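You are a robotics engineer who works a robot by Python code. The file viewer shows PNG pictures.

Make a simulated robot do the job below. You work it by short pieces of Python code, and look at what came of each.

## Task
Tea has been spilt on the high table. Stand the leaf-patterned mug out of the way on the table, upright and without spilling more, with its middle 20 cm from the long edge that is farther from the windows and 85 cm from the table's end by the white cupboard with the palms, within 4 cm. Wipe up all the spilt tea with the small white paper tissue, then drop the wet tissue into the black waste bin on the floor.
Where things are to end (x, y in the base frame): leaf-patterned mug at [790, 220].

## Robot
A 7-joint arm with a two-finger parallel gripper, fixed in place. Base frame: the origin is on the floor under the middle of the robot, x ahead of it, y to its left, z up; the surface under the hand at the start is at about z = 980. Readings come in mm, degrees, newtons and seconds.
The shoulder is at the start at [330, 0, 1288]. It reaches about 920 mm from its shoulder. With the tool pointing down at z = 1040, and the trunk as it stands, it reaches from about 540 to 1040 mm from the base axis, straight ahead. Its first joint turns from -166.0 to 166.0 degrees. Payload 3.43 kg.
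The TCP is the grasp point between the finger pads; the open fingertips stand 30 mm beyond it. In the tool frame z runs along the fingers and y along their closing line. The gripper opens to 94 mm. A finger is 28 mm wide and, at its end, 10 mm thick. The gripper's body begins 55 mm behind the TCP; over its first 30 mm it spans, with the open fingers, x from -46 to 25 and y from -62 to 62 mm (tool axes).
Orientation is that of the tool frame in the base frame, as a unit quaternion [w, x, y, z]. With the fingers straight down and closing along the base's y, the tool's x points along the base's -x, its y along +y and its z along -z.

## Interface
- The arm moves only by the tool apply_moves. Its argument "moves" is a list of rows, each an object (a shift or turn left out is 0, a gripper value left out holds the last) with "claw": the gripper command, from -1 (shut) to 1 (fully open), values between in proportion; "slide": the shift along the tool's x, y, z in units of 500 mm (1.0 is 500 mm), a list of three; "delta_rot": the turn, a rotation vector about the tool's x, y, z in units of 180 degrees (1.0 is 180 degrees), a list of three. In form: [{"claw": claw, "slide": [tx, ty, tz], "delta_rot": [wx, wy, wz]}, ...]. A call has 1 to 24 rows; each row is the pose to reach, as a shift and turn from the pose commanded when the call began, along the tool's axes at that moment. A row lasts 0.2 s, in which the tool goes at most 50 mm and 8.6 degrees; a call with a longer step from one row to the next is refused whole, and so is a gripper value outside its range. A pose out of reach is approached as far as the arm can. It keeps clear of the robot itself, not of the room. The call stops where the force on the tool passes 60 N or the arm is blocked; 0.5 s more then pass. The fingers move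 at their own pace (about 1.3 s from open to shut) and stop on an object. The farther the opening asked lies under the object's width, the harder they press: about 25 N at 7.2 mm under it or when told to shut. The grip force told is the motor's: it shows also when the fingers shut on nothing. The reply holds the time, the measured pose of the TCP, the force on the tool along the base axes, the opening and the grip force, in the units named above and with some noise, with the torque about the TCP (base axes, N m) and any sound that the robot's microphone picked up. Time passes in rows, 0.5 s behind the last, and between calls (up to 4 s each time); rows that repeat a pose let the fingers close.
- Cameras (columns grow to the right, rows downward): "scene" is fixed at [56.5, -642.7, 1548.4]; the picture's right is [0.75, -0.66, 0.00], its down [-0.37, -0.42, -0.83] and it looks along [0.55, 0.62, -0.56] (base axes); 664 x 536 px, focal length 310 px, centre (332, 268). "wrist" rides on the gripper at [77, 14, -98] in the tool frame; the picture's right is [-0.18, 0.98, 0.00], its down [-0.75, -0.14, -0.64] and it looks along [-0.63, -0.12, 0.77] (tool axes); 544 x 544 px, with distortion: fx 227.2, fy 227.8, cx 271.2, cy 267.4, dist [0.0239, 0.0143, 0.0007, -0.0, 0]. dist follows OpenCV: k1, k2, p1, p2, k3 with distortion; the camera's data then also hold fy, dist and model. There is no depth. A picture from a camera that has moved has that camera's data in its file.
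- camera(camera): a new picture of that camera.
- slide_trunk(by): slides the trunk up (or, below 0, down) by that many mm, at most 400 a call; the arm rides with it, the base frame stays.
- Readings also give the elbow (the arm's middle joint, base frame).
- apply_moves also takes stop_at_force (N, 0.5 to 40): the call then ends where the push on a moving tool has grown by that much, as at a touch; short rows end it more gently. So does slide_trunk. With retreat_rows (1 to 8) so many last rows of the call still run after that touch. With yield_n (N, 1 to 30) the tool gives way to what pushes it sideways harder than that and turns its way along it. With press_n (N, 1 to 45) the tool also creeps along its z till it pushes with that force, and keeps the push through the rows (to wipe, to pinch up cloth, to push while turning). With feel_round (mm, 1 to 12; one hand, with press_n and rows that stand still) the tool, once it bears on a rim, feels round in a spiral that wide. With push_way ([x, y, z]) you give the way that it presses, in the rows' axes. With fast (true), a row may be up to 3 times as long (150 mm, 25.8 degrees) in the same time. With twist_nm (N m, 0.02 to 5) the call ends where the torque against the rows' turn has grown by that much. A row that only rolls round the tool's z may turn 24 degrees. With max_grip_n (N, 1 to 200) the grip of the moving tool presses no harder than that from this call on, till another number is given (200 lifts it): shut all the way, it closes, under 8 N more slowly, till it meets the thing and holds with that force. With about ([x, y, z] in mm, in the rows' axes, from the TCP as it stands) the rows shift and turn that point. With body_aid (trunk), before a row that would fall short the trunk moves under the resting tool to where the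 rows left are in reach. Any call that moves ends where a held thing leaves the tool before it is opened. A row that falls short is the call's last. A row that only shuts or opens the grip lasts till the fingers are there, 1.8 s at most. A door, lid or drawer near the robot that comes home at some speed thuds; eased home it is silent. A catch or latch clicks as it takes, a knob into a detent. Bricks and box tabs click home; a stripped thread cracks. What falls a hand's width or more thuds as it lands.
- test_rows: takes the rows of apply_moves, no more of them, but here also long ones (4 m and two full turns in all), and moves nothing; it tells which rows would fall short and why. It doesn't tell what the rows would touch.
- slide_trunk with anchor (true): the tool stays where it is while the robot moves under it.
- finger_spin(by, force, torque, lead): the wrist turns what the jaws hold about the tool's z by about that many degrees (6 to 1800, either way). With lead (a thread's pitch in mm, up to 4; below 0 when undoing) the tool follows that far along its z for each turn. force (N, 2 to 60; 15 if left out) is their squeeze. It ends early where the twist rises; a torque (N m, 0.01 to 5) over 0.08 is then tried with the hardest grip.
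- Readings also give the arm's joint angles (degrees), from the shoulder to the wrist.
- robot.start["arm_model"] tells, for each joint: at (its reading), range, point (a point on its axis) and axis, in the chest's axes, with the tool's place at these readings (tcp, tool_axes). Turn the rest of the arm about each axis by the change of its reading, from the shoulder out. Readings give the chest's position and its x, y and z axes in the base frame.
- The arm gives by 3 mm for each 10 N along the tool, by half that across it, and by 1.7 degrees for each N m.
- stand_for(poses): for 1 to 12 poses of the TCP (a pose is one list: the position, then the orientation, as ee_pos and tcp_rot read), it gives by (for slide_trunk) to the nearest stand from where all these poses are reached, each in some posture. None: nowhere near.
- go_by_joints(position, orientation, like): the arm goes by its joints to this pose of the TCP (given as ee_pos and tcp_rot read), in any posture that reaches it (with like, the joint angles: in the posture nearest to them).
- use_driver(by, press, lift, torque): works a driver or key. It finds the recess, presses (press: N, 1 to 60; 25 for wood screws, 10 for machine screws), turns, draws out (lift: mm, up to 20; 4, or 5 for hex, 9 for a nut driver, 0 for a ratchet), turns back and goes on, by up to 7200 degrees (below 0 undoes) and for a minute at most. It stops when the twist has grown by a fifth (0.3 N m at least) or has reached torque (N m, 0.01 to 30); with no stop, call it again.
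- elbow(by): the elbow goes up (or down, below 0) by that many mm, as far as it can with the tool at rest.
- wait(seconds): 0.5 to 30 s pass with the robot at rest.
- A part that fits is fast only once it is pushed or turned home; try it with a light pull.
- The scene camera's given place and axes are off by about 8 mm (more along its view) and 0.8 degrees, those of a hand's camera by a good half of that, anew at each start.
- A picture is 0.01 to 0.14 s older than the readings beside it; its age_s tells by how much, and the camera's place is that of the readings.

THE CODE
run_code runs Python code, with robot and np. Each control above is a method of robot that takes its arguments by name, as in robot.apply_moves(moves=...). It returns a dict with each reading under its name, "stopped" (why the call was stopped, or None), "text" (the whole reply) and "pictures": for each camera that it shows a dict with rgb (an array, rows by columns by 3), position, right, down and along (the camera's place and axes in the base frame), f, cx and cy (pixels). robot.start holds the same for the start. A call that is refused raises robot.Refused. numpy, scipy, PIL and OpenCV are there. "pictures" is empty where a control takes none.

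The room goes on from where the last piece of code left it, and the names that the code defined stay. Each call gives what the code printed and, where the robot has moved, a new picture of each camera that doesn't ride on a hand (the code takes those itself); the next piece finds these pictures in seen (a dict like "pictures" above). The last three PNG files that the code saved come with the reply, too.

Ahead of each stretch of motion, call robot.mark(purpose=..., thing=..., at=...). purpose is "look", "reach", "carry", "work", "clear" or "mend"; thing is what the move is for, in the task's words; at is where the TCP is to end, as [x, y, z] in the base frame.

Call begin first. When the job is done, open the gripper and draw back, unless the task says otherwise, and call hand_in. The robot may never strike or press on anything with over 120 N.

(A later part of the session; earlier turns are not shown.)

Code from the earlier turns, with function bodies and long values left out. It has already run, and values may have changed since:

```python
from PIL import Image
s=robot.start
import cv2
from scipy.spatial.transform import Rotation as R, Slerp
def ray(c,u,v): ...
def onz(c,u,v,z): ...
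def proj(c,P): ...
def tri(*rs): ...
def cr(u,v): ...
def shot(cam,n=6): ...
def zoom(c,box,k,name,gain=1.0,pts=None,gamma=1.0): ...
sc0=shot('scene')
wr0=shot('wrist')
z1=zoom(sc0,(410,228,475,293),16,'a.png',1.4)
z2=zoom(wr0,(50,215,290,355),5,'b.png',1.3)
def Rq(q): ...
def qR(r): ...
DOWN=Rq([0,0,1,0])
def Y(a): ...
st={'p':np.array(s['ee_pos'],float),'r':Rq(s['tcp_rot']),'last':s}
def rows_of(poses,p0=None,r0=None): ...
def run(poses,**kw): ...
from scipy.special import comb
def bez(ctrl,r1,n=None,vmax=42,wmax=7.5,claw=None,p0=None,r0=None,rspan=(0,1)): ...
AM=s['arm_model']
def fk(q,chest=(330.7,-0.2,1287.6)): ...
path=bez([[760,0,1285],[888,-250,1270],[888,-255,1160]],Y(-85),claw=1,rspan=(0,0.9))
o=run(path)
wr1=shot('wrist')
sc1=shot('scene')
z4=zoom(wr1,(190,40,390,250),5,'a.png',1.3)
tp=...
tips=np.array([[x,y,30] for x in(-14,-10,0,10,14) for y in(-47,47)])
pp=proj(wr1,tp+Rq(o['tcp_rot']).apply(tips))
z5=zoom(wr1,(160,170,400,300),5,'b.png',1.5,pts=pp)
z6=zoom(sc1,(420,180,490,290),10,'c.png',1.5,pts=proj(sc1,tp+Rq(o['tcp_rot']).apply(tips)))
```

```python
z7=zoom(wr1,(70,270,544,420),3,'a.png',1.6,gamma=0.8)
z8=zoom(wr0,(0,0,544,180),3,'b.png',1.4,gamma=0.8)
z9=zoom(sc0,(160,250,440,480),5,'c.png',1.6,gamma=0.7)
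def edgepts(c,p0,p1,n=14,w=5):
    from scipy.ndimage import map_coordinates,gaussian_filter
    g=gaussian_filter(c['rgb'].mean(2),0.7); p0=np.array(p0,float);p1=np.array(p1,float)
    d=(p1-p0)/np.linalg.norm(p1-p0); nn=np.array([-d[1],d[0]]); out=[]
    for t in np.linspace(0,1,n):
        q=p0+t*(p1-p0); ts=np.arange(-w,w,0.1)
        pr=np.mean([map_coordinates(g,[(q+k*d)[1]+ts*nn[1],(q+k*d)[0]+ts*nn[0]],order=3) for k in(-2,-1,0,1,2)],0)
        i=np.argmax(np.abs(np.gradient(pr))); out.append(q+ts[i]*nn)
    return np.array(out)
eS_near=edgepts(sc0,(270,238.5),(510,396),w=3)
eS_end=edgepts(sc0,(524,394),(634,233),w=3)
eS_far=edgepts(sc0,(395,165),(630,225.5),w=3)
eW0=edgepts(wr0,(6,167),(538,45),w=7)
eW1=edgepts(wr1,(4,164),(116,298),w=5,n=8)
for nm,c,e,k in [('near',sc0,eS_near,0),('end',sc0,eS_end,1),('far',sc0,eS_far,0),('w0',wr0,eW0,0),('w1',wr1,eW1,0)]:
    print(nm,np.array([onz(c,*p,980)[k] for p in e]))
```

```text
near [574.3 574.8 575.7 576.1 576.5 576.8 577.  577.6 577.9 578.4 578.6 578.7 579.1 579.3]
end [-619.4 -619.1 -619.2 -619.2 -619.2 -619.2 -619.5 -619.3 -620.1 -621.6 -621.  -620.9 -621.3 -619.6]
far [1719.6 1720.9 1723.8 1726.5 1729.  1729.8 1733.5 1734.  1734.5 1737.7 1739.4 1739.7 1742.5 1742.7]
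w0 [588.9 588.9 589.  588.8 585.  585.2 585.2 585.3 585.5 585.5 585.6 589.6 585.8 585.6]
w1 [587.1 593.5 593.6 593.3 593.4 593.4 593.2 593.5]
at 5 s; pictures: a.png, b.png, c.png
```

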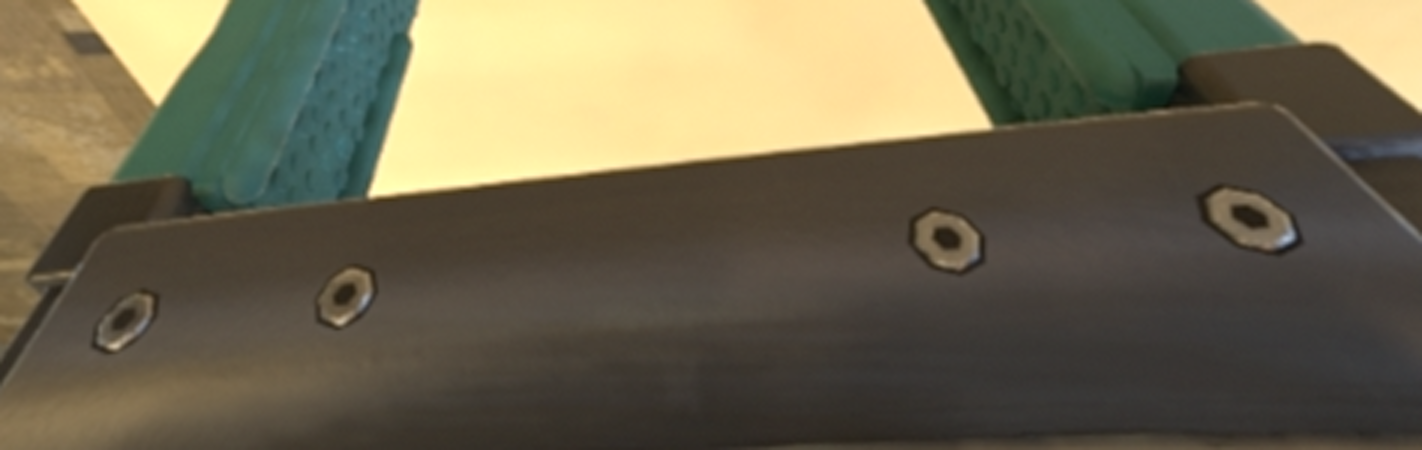

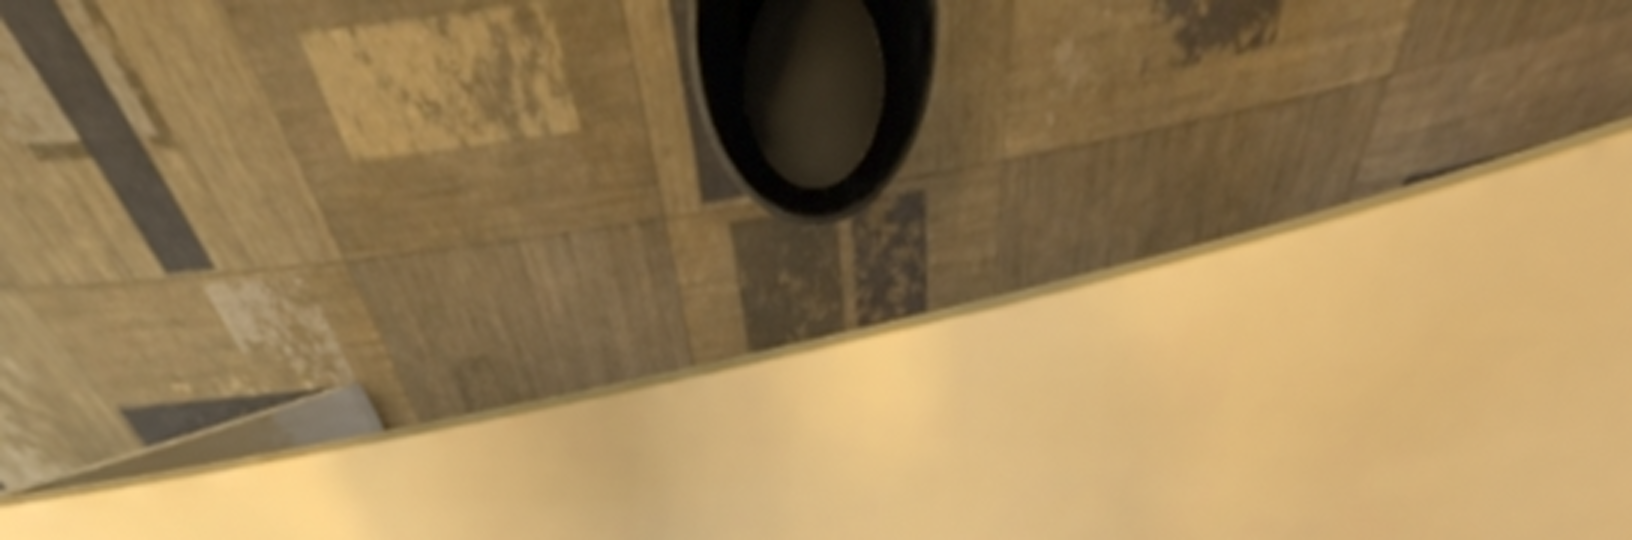

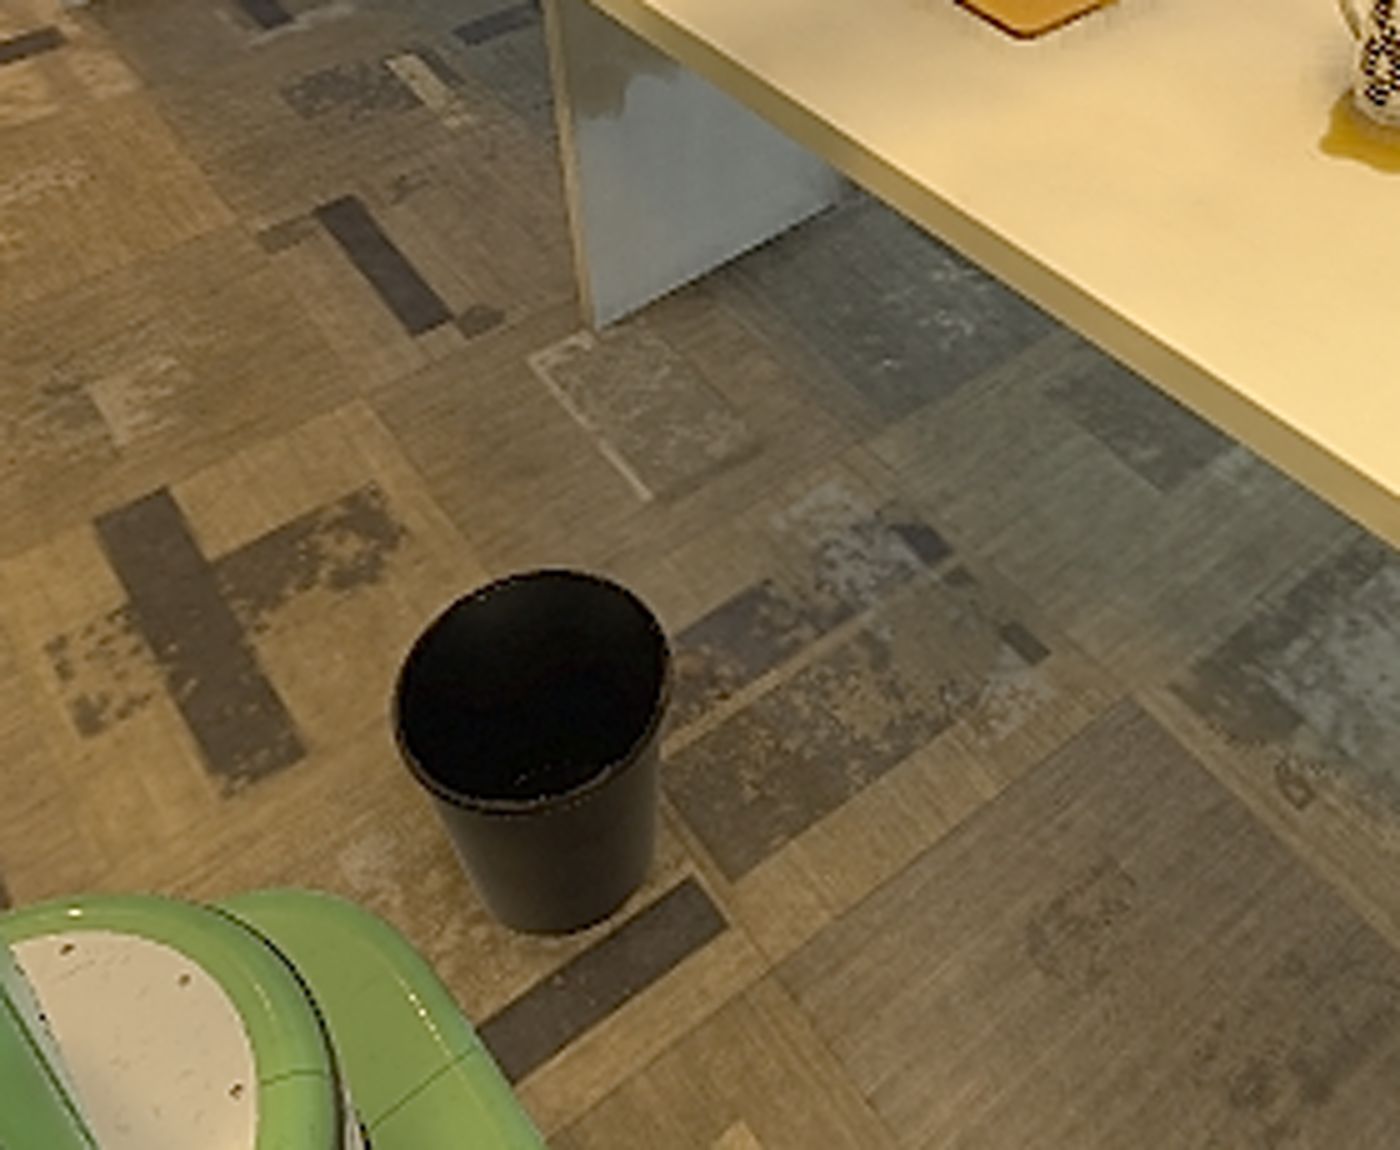

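```python
from scipy.optimize import least_squares
wr0['tp']=np.array(s['ee_pos']);wr0['tr']=Rq(s['tcp_rot'])
wr1['tp']=tp;wr1['tr']=Rq(o['tcp_rot'])
def corr(c,d):
    c=dict(c); M=np.stack([c['right'],c['down'],c['along']],1)
    c['position']=c['position']+M@d[:3]
    M=M@R.from_rotvec(np.radians(d[3:6])).as_matrix()
    c['right'],c['down'],c['along']=M.T; return c
eW0g=eW0[[0,1,2,3,11]]; eW1g=eW1[1:]
rim1=[z4(*p) for p in [(575,501),(680,527),(750,600),(780,710),(745,840),(650,935),(530,968),(400,925),(325,835),(306,740),(345,620),(450,530)]]
rim0=[z2(*p) for p in [(72,582),(100,558),(150,556),(200,568),(240,592),(110,618),(170,640),(200,640)]]
rimS=[z1(*p) for p in [(430,245),(470,200),(560,183),(680,200),(770,250),(808,305),(760,342),(660,357),(550,338),(465,300)]]
feat=[ # (z offset from table or 'floor', obs)
 (0,[('s',cr(424,259)),('w0',z2(1057,462))]),
 (0,[('s',cr(655,351)),('w0',z2(760,512))]),
 (0,[('s',z1(226,825)),('w0',z2(186,288)),('w1',z4(80,585))]),
 ('f',[('s',z9(727,925)),('w0',z8(704,203))]),
 ('f',[('s',z9(730,882)),('w0',z8(733,226))]),
]
def resid(x,verbose=False):
    dw,ds=x[:6],x[6:12]; zt,g,hw,mx,my,mz,mr,ex,ey=x[12:21]; sx,sz,y1,y2=x[21:25]
    C={'s':corr(sc0,ds),'w0':corr(wr0,dw),'w1':corr(wr1,dw)}
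    r={}
    r['prior']=np.r_[dw[:3]/4,dw[3:]/0.45,ds[:3]/[8,8,14],ds[3:]/0.8,(zt-980)/5,(g-47.5)/1.5,(hw-14)/0.5,(ex-590)/4,(ey+630)/4]
    T=lambda P:tp+wr1['tr'].apply(P)
    r['tipw']=(proj(C['w1'],T([[hw,-g,30],[-hw,-g,30],[hw,g,30],[-hw,g,30]]))-[z5(187,264),z5(268,443),z5(1035,119),z5(1015,329)]).ravel()/1.0
    r['tips']=(proj(C['s'],T([[hw,g,30],[-hw,g,30],[-hw,-g,30]]))-[z6(322,458),z6(408,483),z6(258,592)]).ravel()/0.7
    r['screw']=(proj(C['w1'],T([[sx,-y2,sz],[sx,-y1,sz],[sx,y1,sz],[sx,y2,sz]]))-[z7(125,320),z7(346,295),z7(947,239),z7(1249,217)]).ravel()/0.7
    for nm,k,e,ax,val,sg in [('en','s',eS_near,0,ex,2.5),('ee','s',eS_end,1,ey,3),('e0','w0',eW0g,0,ex,1),('e1','w1',eW1g,0,ex,1.5)]:
        r[nm]=np.array([onz(C[k],*p,zt)[ax]-val for p in e])/sg
    f=np.array([onz(C['s'],*p,zt)[0] for p in eS_far]); r['far']=(f-f.mean())/5
    for k,e,sg in [('w1',rim1,0.6),('w0',rim0,2.5),('s',rimS,2.5)]:
        r['rim'+k]=np.array([np.linalg.norm(onz(C[k],*p,mz)[:2]-[mx,my])-mr for p in e])/sg
    ff=[]
    for z,ob in feat:
        P=np.array([onz(C[k],*p,0 if z=='f' else zt+z)[:2] for k,p in ob]); ff+=list(((P-P.mean(0))/(4 if z=='f' else 2)).ravel())
    r['feat']=np.array(ff)
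    if verbose:
        for k in r: print(k,r[k])
    return np.concatenate(list(r.values()))
x0=np.r_[np.zeros(12),980,47,14,890,-255,1075,36,590,-630,20,-62,20,36]
sol=least_squares(resid,x0,loss='soft_l1',diff_step=None); resid(sol.x,True)
print(np.round(sol.x,2).tolist()); print(np.sqrt(np.diag(np.linalg.inv(sol.jac.T@sol.jac))))
dw,ds=sol.x[:6],sol.x[6:12]
W1=corr(wr1,dw);mz=sol.x[17]
print('outer',[np.linalg.norm(onz(W1,*z4(*p),mz-2)[:2]-sol.x[15:17]) for p in [(275,750),(810,710),(530,988)]])
print('handle',onz(W1,*z4(590,60),mz-20),onz(W1,*z4(563,437),mz-15))
```

```text
prior [-1.5  0.1  2.8 -0.3  0.1 -0.1  0.5 -0.5 -1.2  0.8 -0.  -0.1  0.   0.5 -0.8  1.3  1.1]
tipw [ 0.  -0.  -0.1  0.2 -0.2 -0.6  0.   0.2]
tips [ 0.1  0.1 -0.5  0.2  0.6 -0.2]
screw [ 0.2 -0.1 -0.2  0.  -0.1 -0.1  0.1  0.1]
en [-0.1 -0.2 -0.  -0.1 -0.1 -0.2 -0.2 -0.1 -0.1 -0.  -0.1 -0.1 -0.  -0. ]
ee [-0.1  0.1  0.1  0.1  0.1  0.2  0.1  0.2  0.  -0.5 -0.2 -0.1 -0.2  0.5]
e0 [ 0.2  0.1  0.1 -0.2  0. ]
e1 [ 0.2  0.3  0.1  0.1  0.1 -0.   0.1]
far [ 0.2 -0.1 -0.   0.   0.1 -0.2  0.2 -0.1 -0.3  0.   0.1 -0.1  0.2 -0. ]
rimw1 [-0.2  0.7  0.2 -0.2 -0.1  0.5  0.4 -0.9 -0.1  0.8  0.7 -0.4]
rimw0 [ 0.1 -0.5 -0.8 -1.1 -1.8 -0.9 -1.  -2.3]
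rims [-0.2 -0.4 -0.   0.3 -0.3  0.7  0.1  0.1 -0.1  0.1]
feat [ 0.3 -0.7 -0.3  0.7 -0.4  0.2  0.4 -0.2  1.3  1.4 -0.4 -1.4 -0.9  0.1  0.1  0.1 -0.1 -0.1 -0.1 -0.2  0.1  0.2]
[-6.18, 0.36, 11.15, -0.12, 0.06, -0.04, 4.37, -3.8, -17.35, 0.62, -0.02, -0.1, 980.03, 48.22, 13.6, 902.05, -252.25, 1080.91, 35.43, 595.36, -625.59, 23.36, -64.14, 22.18, 40.44]
[0.5 0.7 1.7 0.2 0.1 0.1 2.5 3.1 4.8 0.1 0.1 0.1 1.1 0.6 0.3 0.5 0.6 1.2 0.4 1.2 2.1 2.6 2.  1.1 2. ]
outer [np.float64(40.726504371992554), np.float64(40.15620279860287), np.float64(40.99434491260707)]
handle [ 910.7 -176.1 1060.9] [ 907.  -212.5 1065.9]
at 5 s; pictures: none, as the robot has not moved
```

```python
robot.mark(purpose='reach',thing='leaf-patterned mug',at=[902,-252,1048])
o=run(bez([[900,-252,1145],[902,-252,1120]],Y(-96),vmax=16,claw=1))
def wshot(n=6):
    c=shot('wrist',n); r=robot.camera(camera='wrist'); c['tp']=np.array(r['ee_pos']); c['tr']=Rq(r['tcp_rot']); return c
wr2=wshot(); W2=corr(wr2,dw)
def circ(x,y,z,r,n=48): a=np.linspace(0,2*np.pi,n,endpoint=False); return np.c_[x+r*np.cos(a),y+r*np.sin(a),np.full(n,z)]
z10=zoom(wr2,(170,50,410,300),4,'a.png',1.3,pts=np.r_[proj(W2,circ(902,-252.2,1081,35.4)),proj(W2,circ(902,-252.2,1079,40.7))])
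```

```text
clock: 6.1
ee_pos: [902.4, -250.5, 1119.5]
tcp_rot: [-0.002, 0.742, 0.67, 0.001]
wrist_force: [0.2, 0.2, 0.0]
torque: [-0.01, 0.0, 0.03]
grip_width: 94.1
finger_force: 0.0
joint angles: [55.0, 94.2, -91.1, 55.6, -85.8, 91.5, -83.5]
elbow: [571.9, -280.1, 1314.6]
joints allow a turn about the tool's z of: [250.0, -80.0]
trunk travel left (down, up): [-483.0, 127.0]
chest position: [330.7, -0.3, 1287.5]
chest axes: [[1.0, 0.0, -0.0003], [0.0, 1.0, 0.0001], [0.0003, -0.0001, 1.0]]
Traceback (most recent call last):
  File "code9", line 6, in <module>
    wr2=wshot(); W2=corr(wr2,dw)
  File "code9", line 5, in wshot
    c=shot('wrist',n); r=robot.camera(camera='wrist'); c['tp']=np.array(r['ee_pos']); c['tr']=Rq(r['tcp_rot']); return c
                                                                        ~^^^^^^^^^^
KeyError: 'ee_pos'
at 6 s; pictures: scene
```

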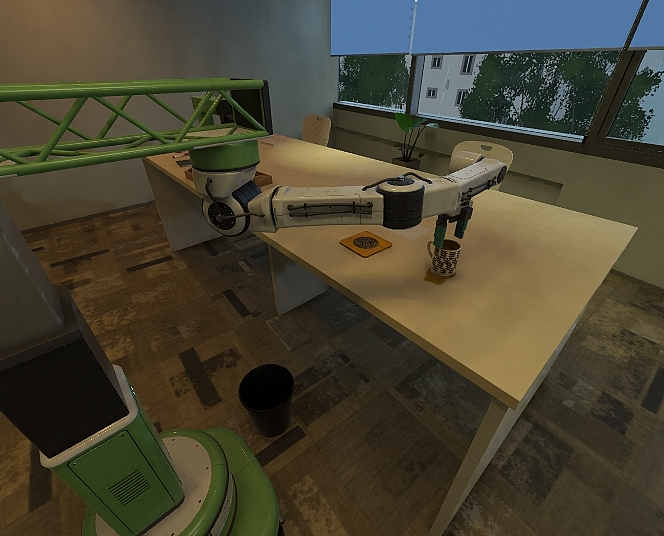

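```python
wr2=shot('wrist'); W2=corr(wr2,dw)
def circ(x,y,z,r,n=48): a=np.linspace(0,2*np.pi,n,endpoint=False); return np.c_[x+r*np.cos(a),y+r*np.sin(a),np.full(n,z)]
z10=zoom(wr2,(170,50,410,300),4,'a.png',1.3,pts=np.r_[proj(W2,circ(902,-252.2,1081,35.4)),proj(W2,circ(902,-252.2,1079,40.7))])
```

```text
at 6 s; pictures: a.png
```

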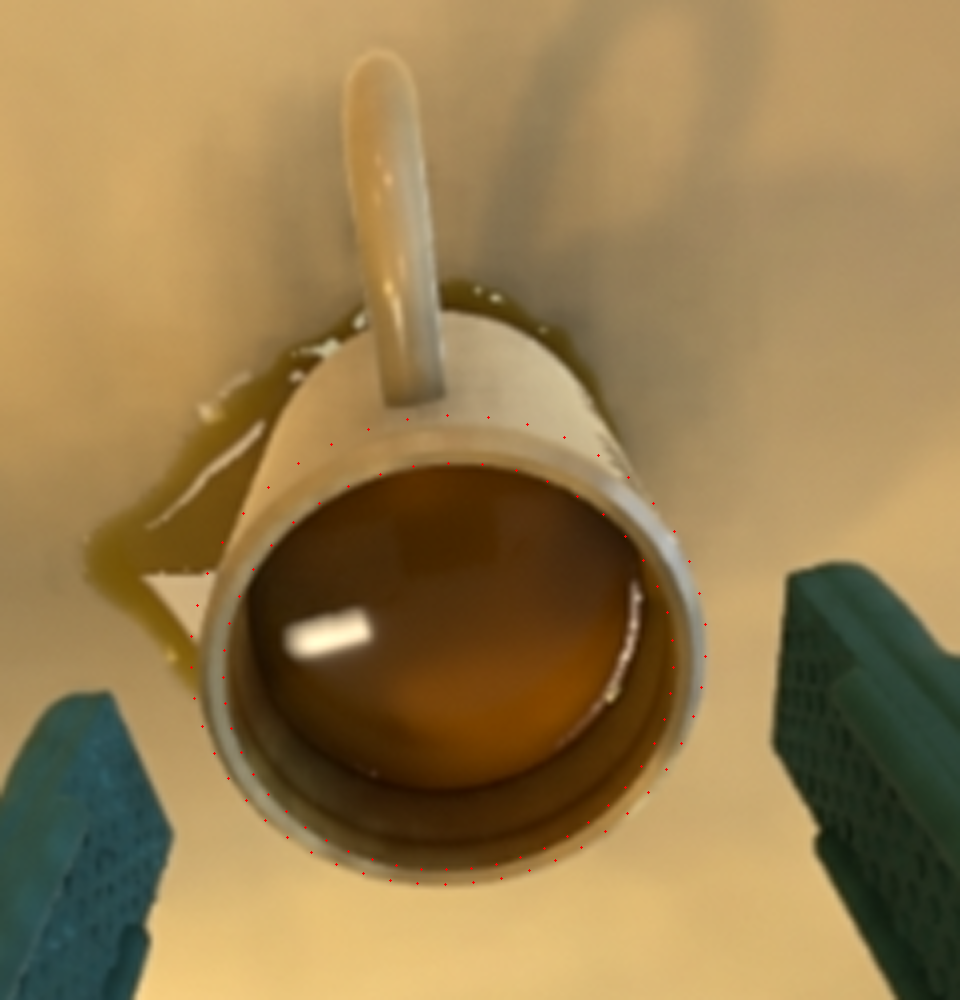

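```python
robot.mark(purpose='reach',thing='leaf-patterned mug',at=[902.5,-253.5,1046])
G=np.array([902.5,-253.5,1046])
path=bez([G],Y(-96),vmax=20,claw=1)
o=run(path+[(G,Y(-96),0.8),(G,Y(-96),0.65),(G,Y(-96),0.3),(G,Y(-96),0.3)])
wr3=shot('wrist'); zoom(wr3,(0,0,544,544),2,'a.png',1.2)
zoom(shot('scene'),(410,200,490,295),10,'b.png',1.5)
```

```text
clock: 9.1
ee_pos: [902.0, -251.4, 1046.0]
tcp_rot: [-0.001, 0.742, 0.67, 0.001]
wrist_force: [0.8, -0.2, 0.6]
mean force: [0.08, -0.05, 0.06]
torque: [0.1, 0.0, 0.01]
grip_width: 81.7
finger_force: 24.9
joint angles: [54.8, 88.5, -94.0, 55.2, -88.8, 85.8, -83.8]
elbow: [573.4, -281.2, 1272.9]
joints allow a turn about the tool's z of: [250.0, -80.0]
trunk travel left (down, up): [-483.0, 127.0]
chest position: [330.7, -0.3, 1287.5]
chest axes: [[1.0, 0.0, -0.0003], [0.0, 1.0, 0.0001], [0.0003, -0.0001, 1.0]]
at 9 s; pictures: scene, a.png, b.png
```

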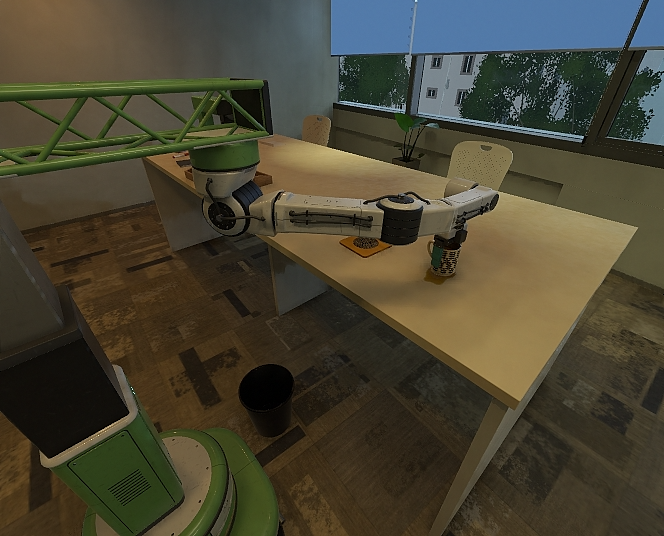

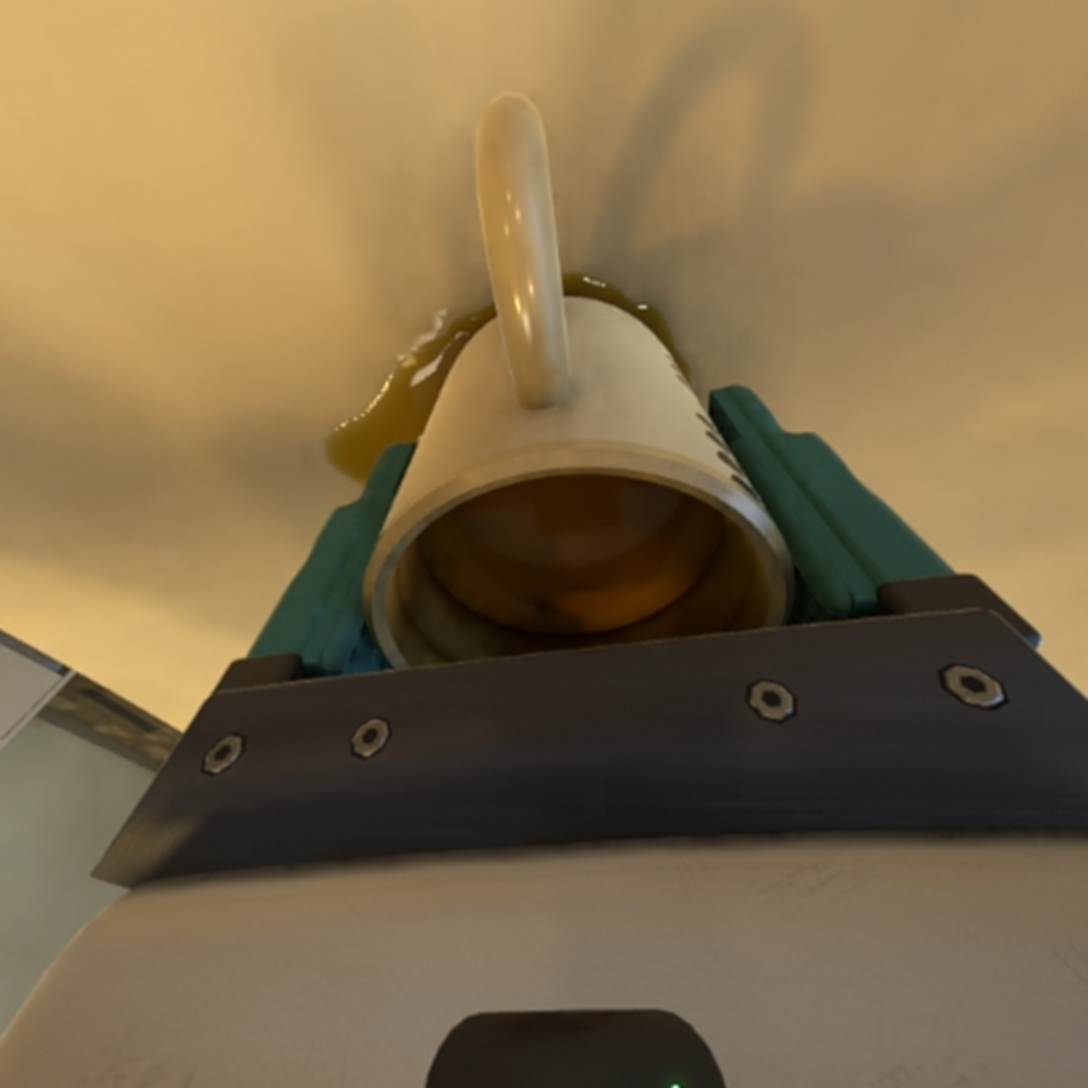

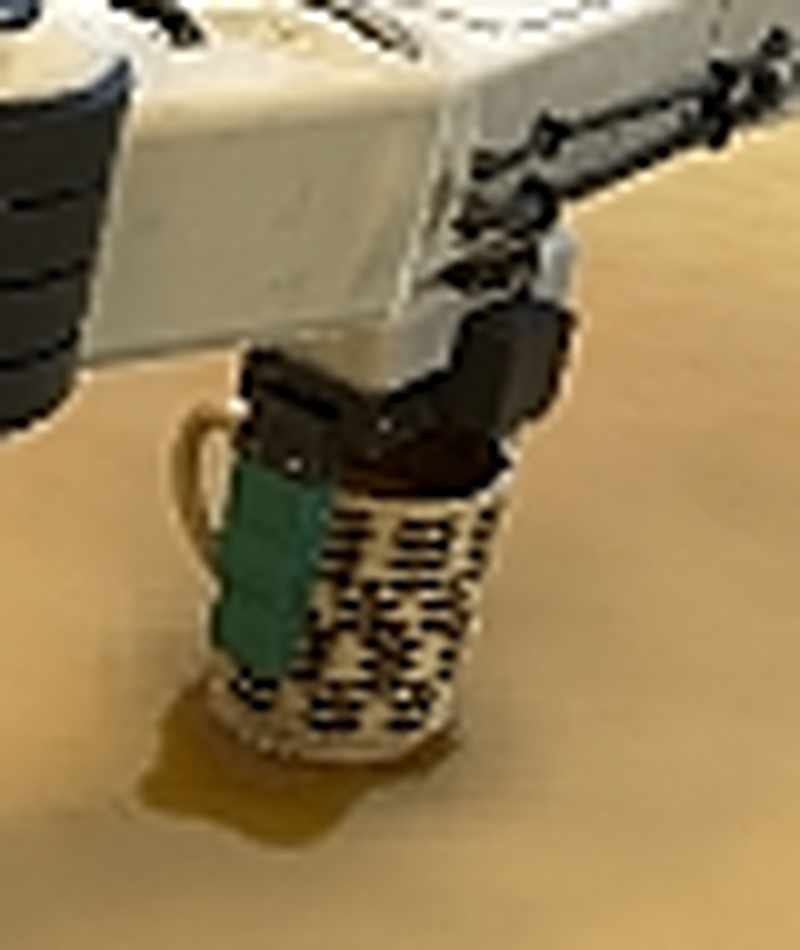

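```python
robot.mark(purpose='carry',thing='leaf-patterned mug',at=[791,220,1046])
path=bez([[902.5,-253.5,1120],[902,-250,1140],[791,220,1140],[791,220,1120],[791,220,1054]],Y(-96),n=24)
P=np.array([p[0] for p in path]); print(np.c_[P,np.linalg.norm(np.diff(np.r_[[st['p']],P],axis=0),axis=1)])
print(robot.test_rows(moves=rows_of(path))['text'])
o=run(path)
wr4=shot('wrist'); zoom(wr4,(0,0,544,544),2,'a.png',1.2)
sc4=shot('scene'); zoom(sc4,(290,170,490,300),6,'b.png',1.5)
```

```text
[[ 902.5 -253.5 1052.     6. ]
 [ 902.4 -252.8 1063.5   11.5]
 [ 901.3 -248.5 1079.5   16.6]
 [ 898.2 -234.9 1095.1   20.9]
 [ 893.1 -213.4 1106.1   24.7]
 [ 887.1 -187.8 1113.6   27.3]
 [ 880.6 -160.2 1118.8   28.8]
 [ 874.  -132.  1122.4   29.1]
 [ 867.4 -103.8 1125.    29.1]
 [ 860.7  -75.5 1126.7   29.1]
 [ 854.   -47.1 1127.7   29.1]
 [ 847.3  -18.7 1128.1   29.1]
 [ 840.6    9.6 1128.    29.1]
 [ 833.9   38.  1127.2   29.1]
 [ 827.3   66.3 1125.9   29.1]
 [ 820.6   94.6 1123.8   29.1]
 [ 813.9  122.8 1120.7   29.1]
 [ 807.4  150.5 1116.2   28.8]
 [ 801.3  176.3 1109.8   27.3]
 [ 796.1  198.5 1100.4   24.6]
 [ 792.5  213.8 1086.7   20.8]
 [ 791.2  219.2 1071.3   16.4]
 [ 791.   220.  1059.9   11.4]
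 [ 791.   220.  1054.     5.9]]
every row is in reach
clock: 14.2
ee_pos: [791.2, 221.1, 1054.8]
tcp_rot: [-0.001, 0.742, 0.67, 0.001]
wrist_force: [0.2, -0.1, -5.2]
torque: [0.0, 0.0, -0.01]
grip_width: 81.6
finger_force: 24.4
joint angles: [20.2, 91.0, -95.6, 88.0, -88.7, 84.3, -16.4]
elbow: [692.7, -90.8, 1291.6]
joints allow a turn about the tool's z of: [190.0, -150.0]
trunk travel left (down, up): [-483.0, 127.0]
chest position: [330.9, -0.1, 1287.6]
chest axes: [[1.0, 0.0001, -0.0004], [-0.0001, 1.0, -0.0001], [0.0004, 0.0001, 1.0]]
at 14 s; pictures: scene, a.png, b.png
```

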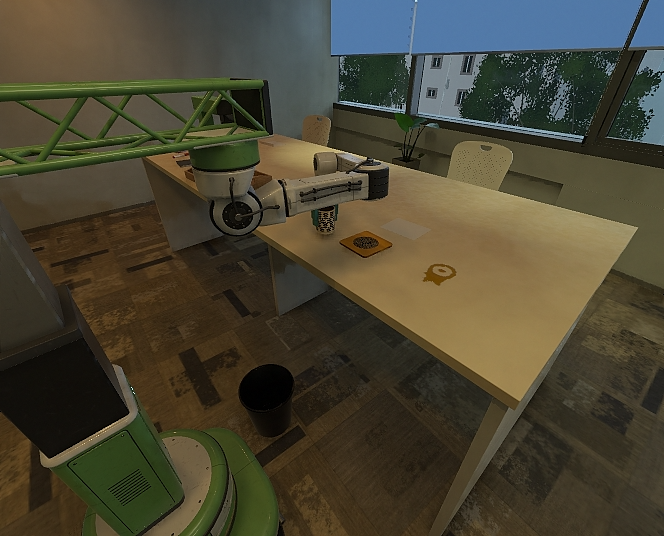

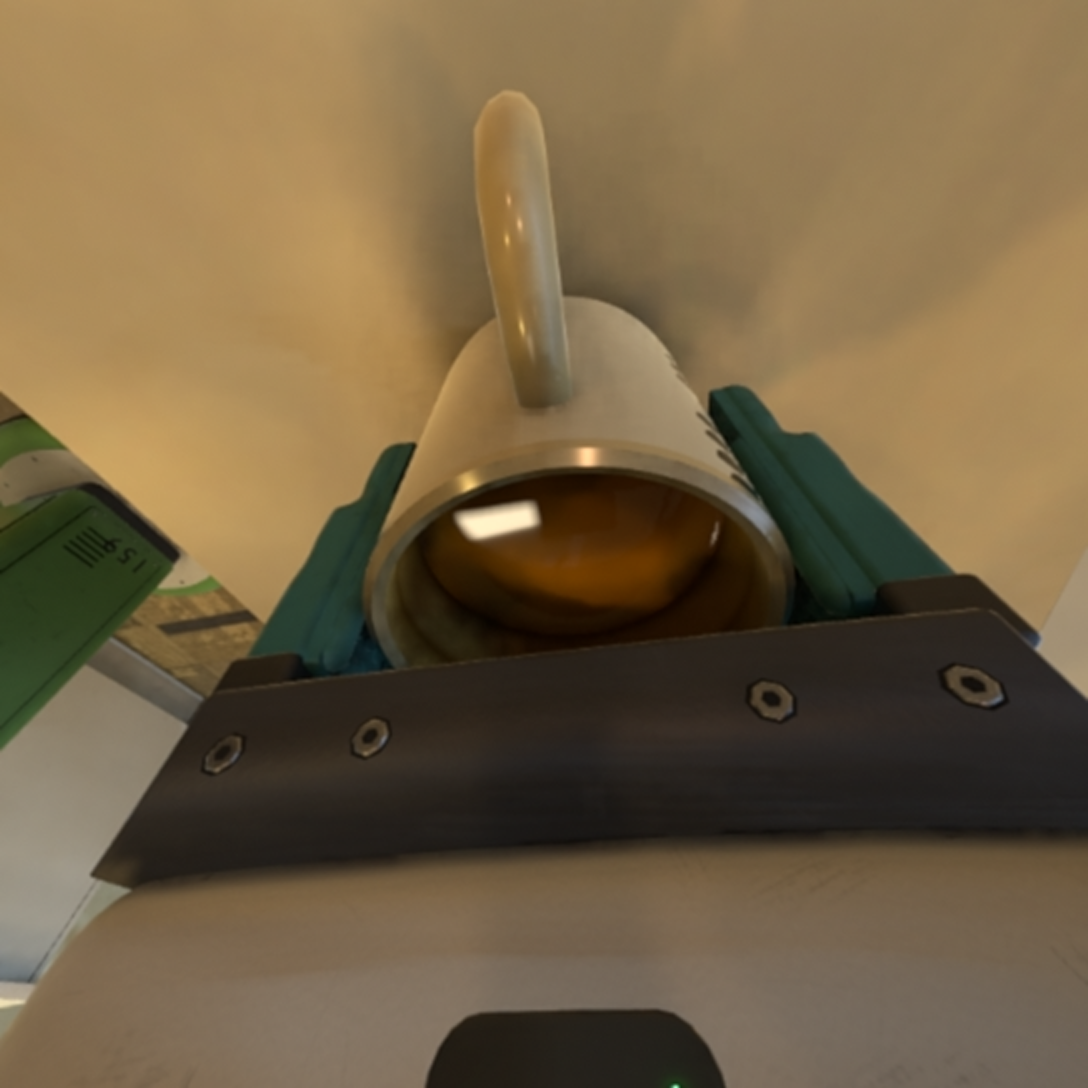

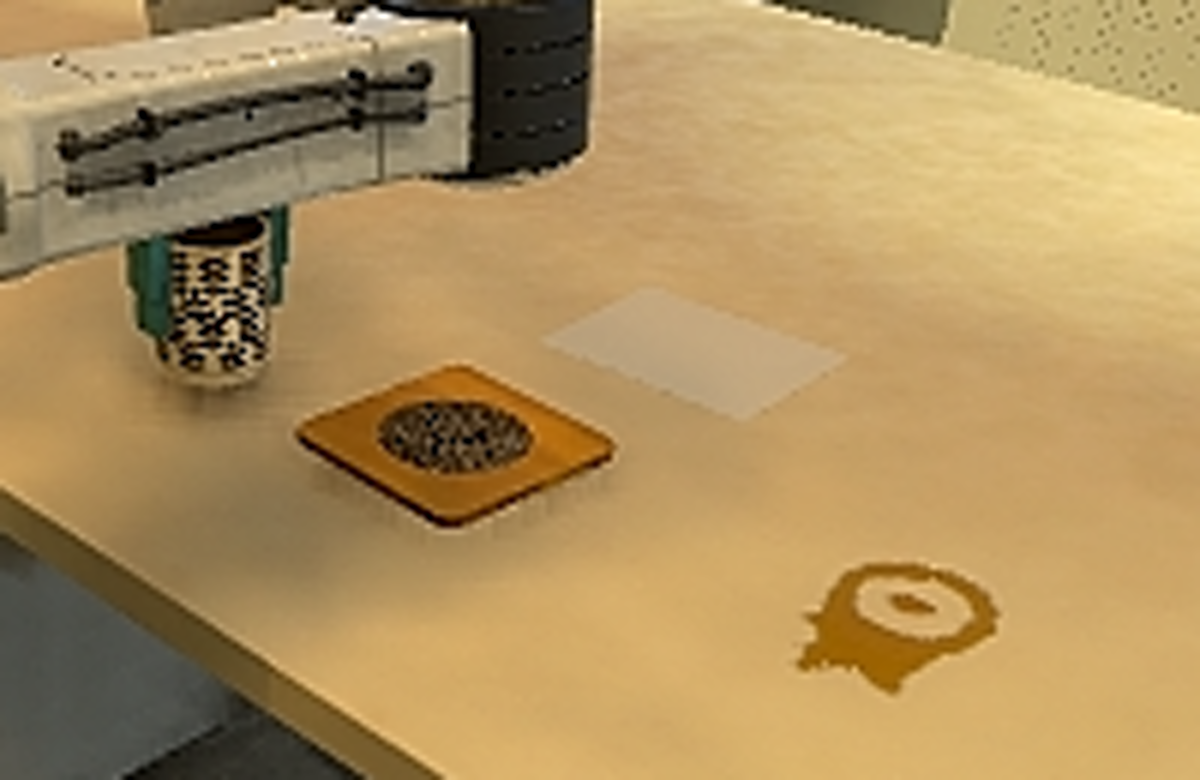

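```python
robot.mark(purpose='carry',thing='leaf-patterned mug',at=[791,220,1045])
o=run([([791,220,z],Y(-96)) for z in (1051,1048.5,1046.5,1045,1044,1043,1042)],stop_at_force=4)
S4=corr(sc4,ds); S0=corr(sc0,ds)
zz=lambda u,v:(290+(u+.5)/6-.5,170+(v+.5)/6-.5)
print('tissue',[onz(S4,*zz(u,v),980) for u,v in [(542,342),(653,286),(848,356),(742,421)]])
print('coaster',[onz(S4,*zz(u,v),985) for u,v in [(292,431),(456,362),(620,447),(450,524)]])
from scipy.ndimage import map_coordinates
def top(c,xr,yr,name,k=4,z=980,gain=1.3,grid=20):
    xs=np.arange(xr[1],xr[0],-1/k); ys=np.arange(yr[1],yr[0],-1/k)
    X,Yy=np.meshgrid(xs,ys,indexing='ij'); P=np.c_[X.ravel(),Yy.ravel(),np.full(X.size,z)]-c['position']
    a=P@c['along']; x=P@c['right']/a; y=P@c['down']/a
    if 'dist' in c:
        k1,k2,p1,p2,k3=c['dist']; r2=x*x+y*y; f=1+k1*r2+k2*r2*r2
        x,y=x*f+2*p1*x*y+p2*(r2+2*x*x),y*f+p1*(r2+2*y*y)+2*p2*x*y
    u=x*c['f']+c['cx']; v=y*c.get('fy',c['f'])+c['cy']; u[a<=0]=-10
    im=cv2.remap(c['rgb'].astype(np.float32),u.reshape(X.shape).astype(np.float32),v.reshape(X.shape).astype(np.float32),cv2.INTER_CUBIC)
    out=np.clip(im*gain,0,255).astype(np.uint8).copy()
    for gx in range(int(np.ceil(xr[0]/grid)*grid),xr[1],grid):
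        for gy in range(int(np.ceil(yr[0]/grid)*grid),yr[1],grid):
            cv2.circle(out,(int((yr[1]-gy)*k),int((xr[1]-gx)*k)),1,(0,0,255),-1)
        cv2.putText(out,str(gx),(2,int((xr[1]-gx)*k)+4),0,0.4,(0,0,255),1)
    for gy in range(int(np.ceil(yr[0]/grid)*grid),yr[1],grid): cv2.putText(out,str(gy),(int((yr[1]-gy)*k)-16,12),0,0.4,(0,0,255),1)
    if name: Image.fromarray(out).save(name)
    return im
top(S4,(760,1000),(-370,-130),'a.png');
```

```text
clock: 15.9
ee_pos: [791.2, 220.2, 1046.8]
tcp_rot: [-0.001, 0.742, 0.67, 0.0]
wrist_force: [-0.6, 0.1, -3.9]
torque: [-0.03, -0.02, -0.04]
grip_width: 81.6
finger_force: 24.4
joint angles: [20.1, 90.4, -96.1, 87.8, -89.2, 83.8, -16.5]
elbow: [689.4, -91.4, 1288.8]
joints allow a turn about the tool's z of: [190.0, -150.0]
trunk travel left (down, up): [-483.0, 127.0]
chest position: [330.8, -0.1, 1287.6]
chest axes: [[1.0, 0.0, -0.0003], [0.0, 1.0, -0.0001], [0.0003, 0.0001, 1.0]]
stopped in row 6: the force on the tool changed by as much as was asked; the commanded pose now lies on the row's line, as far along as the tool got
tissue [array([1002.1,  107.8,  980. ]), array([1138. ,  116.1,  980. ]), array([1146.2,  -49.1,  980. ]), array([1010.9,  -57.7,  980. ])]
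coaster [array([773.2, 121.5, 985. ]), array([925.4, 119.8, 985. ]), array([915.5, -32.5, 985. ]), array([765.7, -25.7, 985. ])]
at 16 s; pictures: scene, a.png
```

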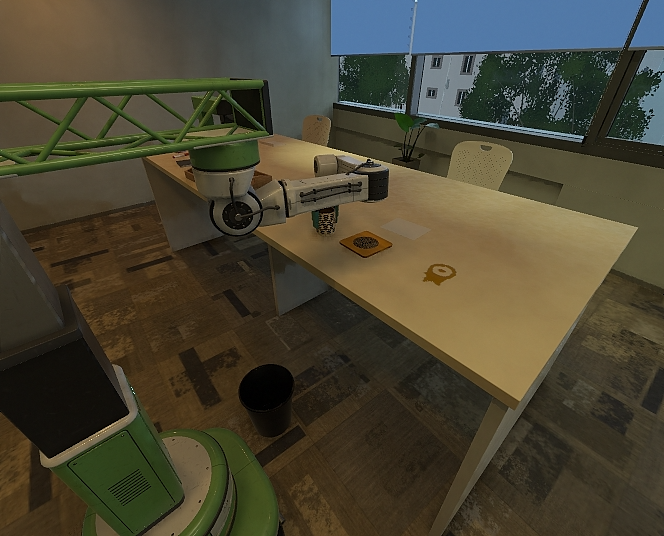

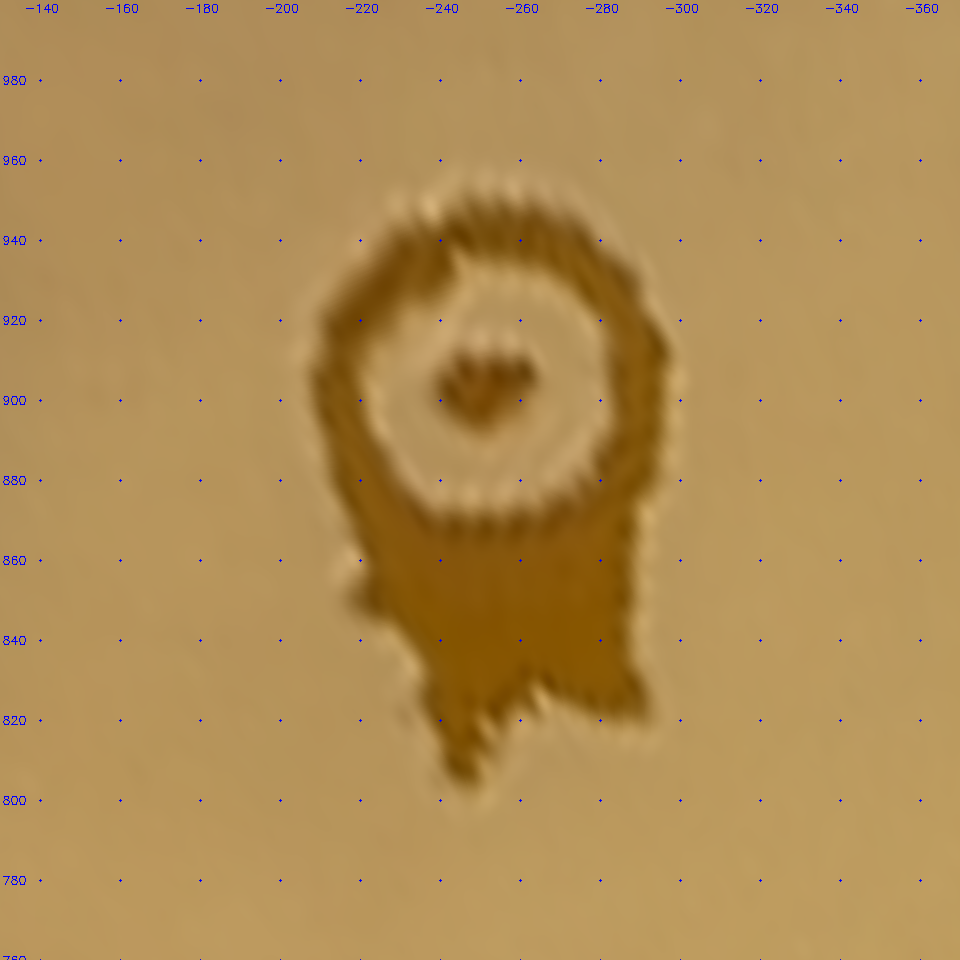

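```python
def YL(a,lean): return R.from_euler('z',a,degrees=True)*R.from_euler('y',-lean,degrees=True)*DOWN
print(YL(0,15).as_matrix()*100)
for lean in (0,3,6,10,15,20):
    best=None
    for X in range(1010,1120,4):
        t=robot.test_rows(moves=rows_of([([791,220,1140],Y(-96)),([X-20,28,1080],YL(3,lean)),([X,28,1008],YL(3,lean))]))['text']
        if 'every row' in t: best=X
        else: break
    print(lean,best,t)
```

```text
[[-96.6   0.   25.9]
 [  0.  100.    0. ]
 [-25.9   0.  -96.6]]
0 1018 would fall short: row 3 (row 3: joint 7 at its end (1 is at the shoulder); short by 13.0 mm and 0.0 degrees; another posture of the arm reaches the last pose; with body_aid the robot looks for a place from which the rows are in reach)
3 1026 would fall short: row 3 (row 3: joint 7 at its end (1 is at the shoulder); short by 7.0 mm and 0.0 degrees; another posture of the arm reaches the last pose; with body_aid the robot looks for a place from which the rows are in reach)
6 1038 would fall short: row 3 (row 3: joint 7 at its end (1 is at the shoulder); short by 11.0 mm and 0.0 degrees; another posture of the arm reaches the last pose; with body_aid the robot looks for a place from which the rows are in reach)
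10 1054 would fall short: row 3 (row 3: joint 7 at its end (1 is at the shoulder); short by 13.0 mm and 0.0 degrees; another posture of the arm reaches the last pose; with body_aid the robot looks for a place from which the rows are in reach)
15 1070 would fall short: row 3 (row 3: joint 7 at its end (1 is at the shoulder); short by 11.0 mm and 0.0 degrees; another posture of the arm reaches the last pose; with body_aid the robot looks for a place from which the rows are in reach)
20 1086 would fall short: row 3 (row 3: joint 7 at its end (1 is at the shoulder); short by 10.0 mm and 0.0 degrees; another posture of the arm reaches the last pose; with body_aid the robot looks for a place from which the rows are in reach)
at 16 s; pictures: scene
```

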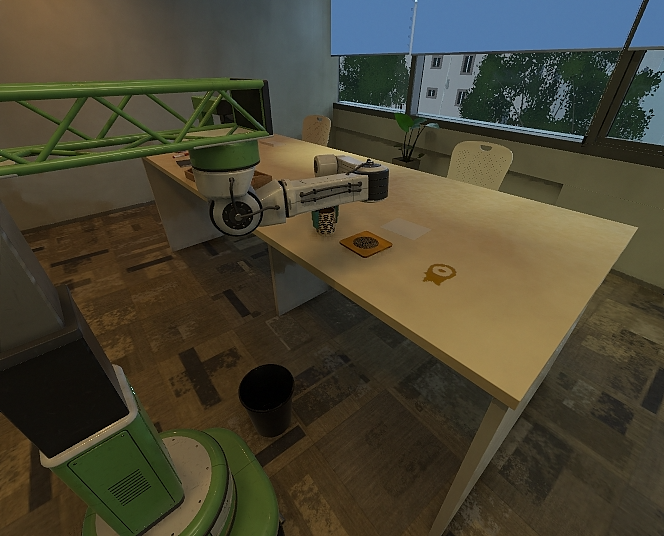

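```python
def YL(a,lean): return R.from_euler('z',a,degrees=True)*R.from_euler('y',lean,degrees=True)*DOWN   # leans toward tool +x
print(YL(-177,15).as_matrix()*100)
for lean in (0,3,6,10,15,20):
    best=None
    for X in range(1010,1130,3):
        t=robot.test_rows(moves=rows_of([([791,220,1140],Y(-96)),([X-20,28,1080],YL(-177,lean)),([X,28,1008],YL(-177,lean))]))['text']
        if 'every row' in t: best=X
        else: break
    print(lean,best,t)
for q4 in (2,10,15,20,25,30):
    p,r,pts=fk([0,90,-90,q4,-90,90,0]); print(q4,np.linalg.norm(pts[5]-pts[1]))
```

```text
[[ 96.5   5.2  25.8]
 [  5.1 -99.9   1.4]
 [ 25.9   0.  -96.6]]
0 1034 would fall short: row 3 (row 3: joint 4 at its end (1 is at the shoulder); short by 13.0 mm and 0.0 degrees; another posture of the arm reaches the last pose; with body_aid the robot looks for a place from which the rows are in reach)
3 1043 would fall short: row 3 (row 3: joint 4 at its end (1 is at the shoulder); short by 7.0 mm and 0.0 degrees; another posture of the arm reaches the last pose; with body_aid the robot looks for a place from which the rows are in reach)
6 1055 would fall short: row 3 (row 3: joint 4 at its end (1 is at the shoulder); short by 13.0 mm and 0.0 degrees; another posture of the arm reaches the last pose; with body_aid the robot looks for a place from which the rows are in reach)
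10 1070 would fall short: row 3 (row 3: joint 4 at its end (1 is at the shoulder); short by 13.0 mm and 0.0 degrees; another posture of the arm reaches the last pose; with body_aid the robot looks for a place from which the rows are in reach)
15 1085 would fall short: row 3 (row 3: joint 4 at its end (1 is at the shoulder); short by 8.0 mm and 0.0 degrees; another posture of the arm reaches the last pose; with body_aid the robot looks for a place from which the rows are in reach)
20 1103 would fall short: row 3 (row 3: joint 4 at its end (1 is at the shoulder); short by 13.0 mm and 0.0 degrees; another posture of the arm reaches the last pose; with body_aid the robot looks for a place from which the rows are in reach)
2 703.0282602523856
10 700.9267195941551
15 697.8843158945407
20 693.5185258528346
25 687.8377565934182
30 680.8529511785624
at 16 s; pictures: scene
```

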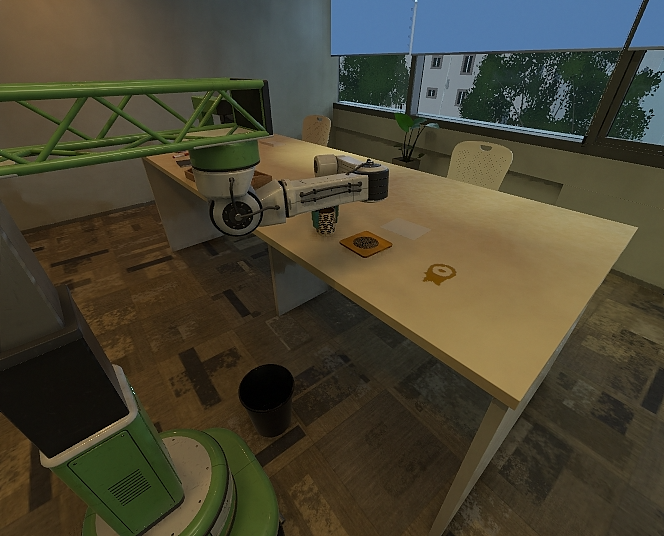

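```python
robot.mark(purpose='clear',thing='leaf-patterned mug',at=[791,220,1130])
p0=st['p'].copy(); r0=st['r']
RT=YL(-177,12)
up=[(p0,r0,1)]+[(p0+[0,0,dz],r0,1) for dz in (8,26,50,76)]
pa=bez([p0+[0,0,130],[930,120,1170],[1045,30,1120],[1055,28,1048]],RT,p0=up[-1][0],r0=r0,vmax=42,wmax=7.8,rspan=(0.04,0.97))
pa=[(p,r,1 if i<6 else 0.3) for i,(p,r,_) in enumerate(pa)]
print(len(up+pa)); print(np.array([p[0] for p in pa]))
print(robot.test_rows(moves=rows_of(up+pa))['text'])
o=run(up)
robot.mark(purpose='reach',thing='small white paper tissue',at=[1062,28,1012])
o=run(pa)
wr5=shot('wrist'); zoom(wr5,(0,0,544,544),2,'a.png',1.2)
sc5=shot('scene'); zoom(sc5,(290,170,490,300),6,'b.png',1.5)
top(corr(wr5,dw),(960,1200),(-100,160),'c.png');
```

```text
20
[[ 792.5  219.3 1130.9]
 [ 801.9  212.4 1143.5]
 [ 820.6  198.8 1152.3]
 [ 844.2  181.4 1156.4]
 [ 869.5  162.8 1156.7]
 [ 894.7  144.2 1154.2]
 [ 919.7  125.6 1149.5]
 [ 944.4  107.3 1142.6]
 [ 968.6   89.3 1133.7]
 [ 992.2   71.9 1122.3]
 [1014.6   55.4 1107.8]
 [1033.9   41.5 1090.3]
 [1047.2   32.3 1071.6]
 [1053.4   28.6 1056. ]
 [1055.    28.  1048. ]]
every row is in reach
clock: 18.4
ee_pos: [790.4, 221.6, 1123.1]
tcp_rot: [-0.001, 0.742, 0.67, 0.0]
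wrist_force: [0.0, 0.2, 0.5]
torque: [0.01, 0.0, -0.01]
grip_width: 93.9
finger_force: 0.1
joint angles: [20.5, 96.5, -91.2, 88.0, -83.3, 88.9, -16.8]
elbow: [688.6, -94.2, 1330.7]
joints allow a turn about the tool's z of: [190.0, -150.0]
trunk travel left (down, up): [-483.0, 127.0]
chest position: [330.7, -0.1, 1287.7]
chest axes: [[1.0, 0.0, -0.0002], [0.0, 1.0, -0.0001], [0.0002, 0.0001, 1.0]]
clock: 21.9
ee_pos: [1053.4, 28.3, 1048.4]
tcp_rot: [-0.002, 0.994, 0.024, 0.104]
wrist_force: [0.4, -0.7, 0.3]
torque: [0.01, -0.01, -0.02]
grip_width: 60.9
finger_force: 0.1
joint angles: [16.6, 88.1, -95.0, 28.9, -88.6, 74.1, 9.9]
elbow: [691.5, -69.0, 1273.8]
joints allow a turn about the tool's z of: [160.0, -180.0]
trunk travel left (down, up): [-483.0, 127.0]
chest position: [330.7, -0.1, 1287.7]
chest axes: [[1.0, 0.0, -0.0003], [0.0, 1.0, 0.0], [0.0003, 0.0, 1.0]]
at 22 s; pictures: scene, a.png, b.png, c.png
```

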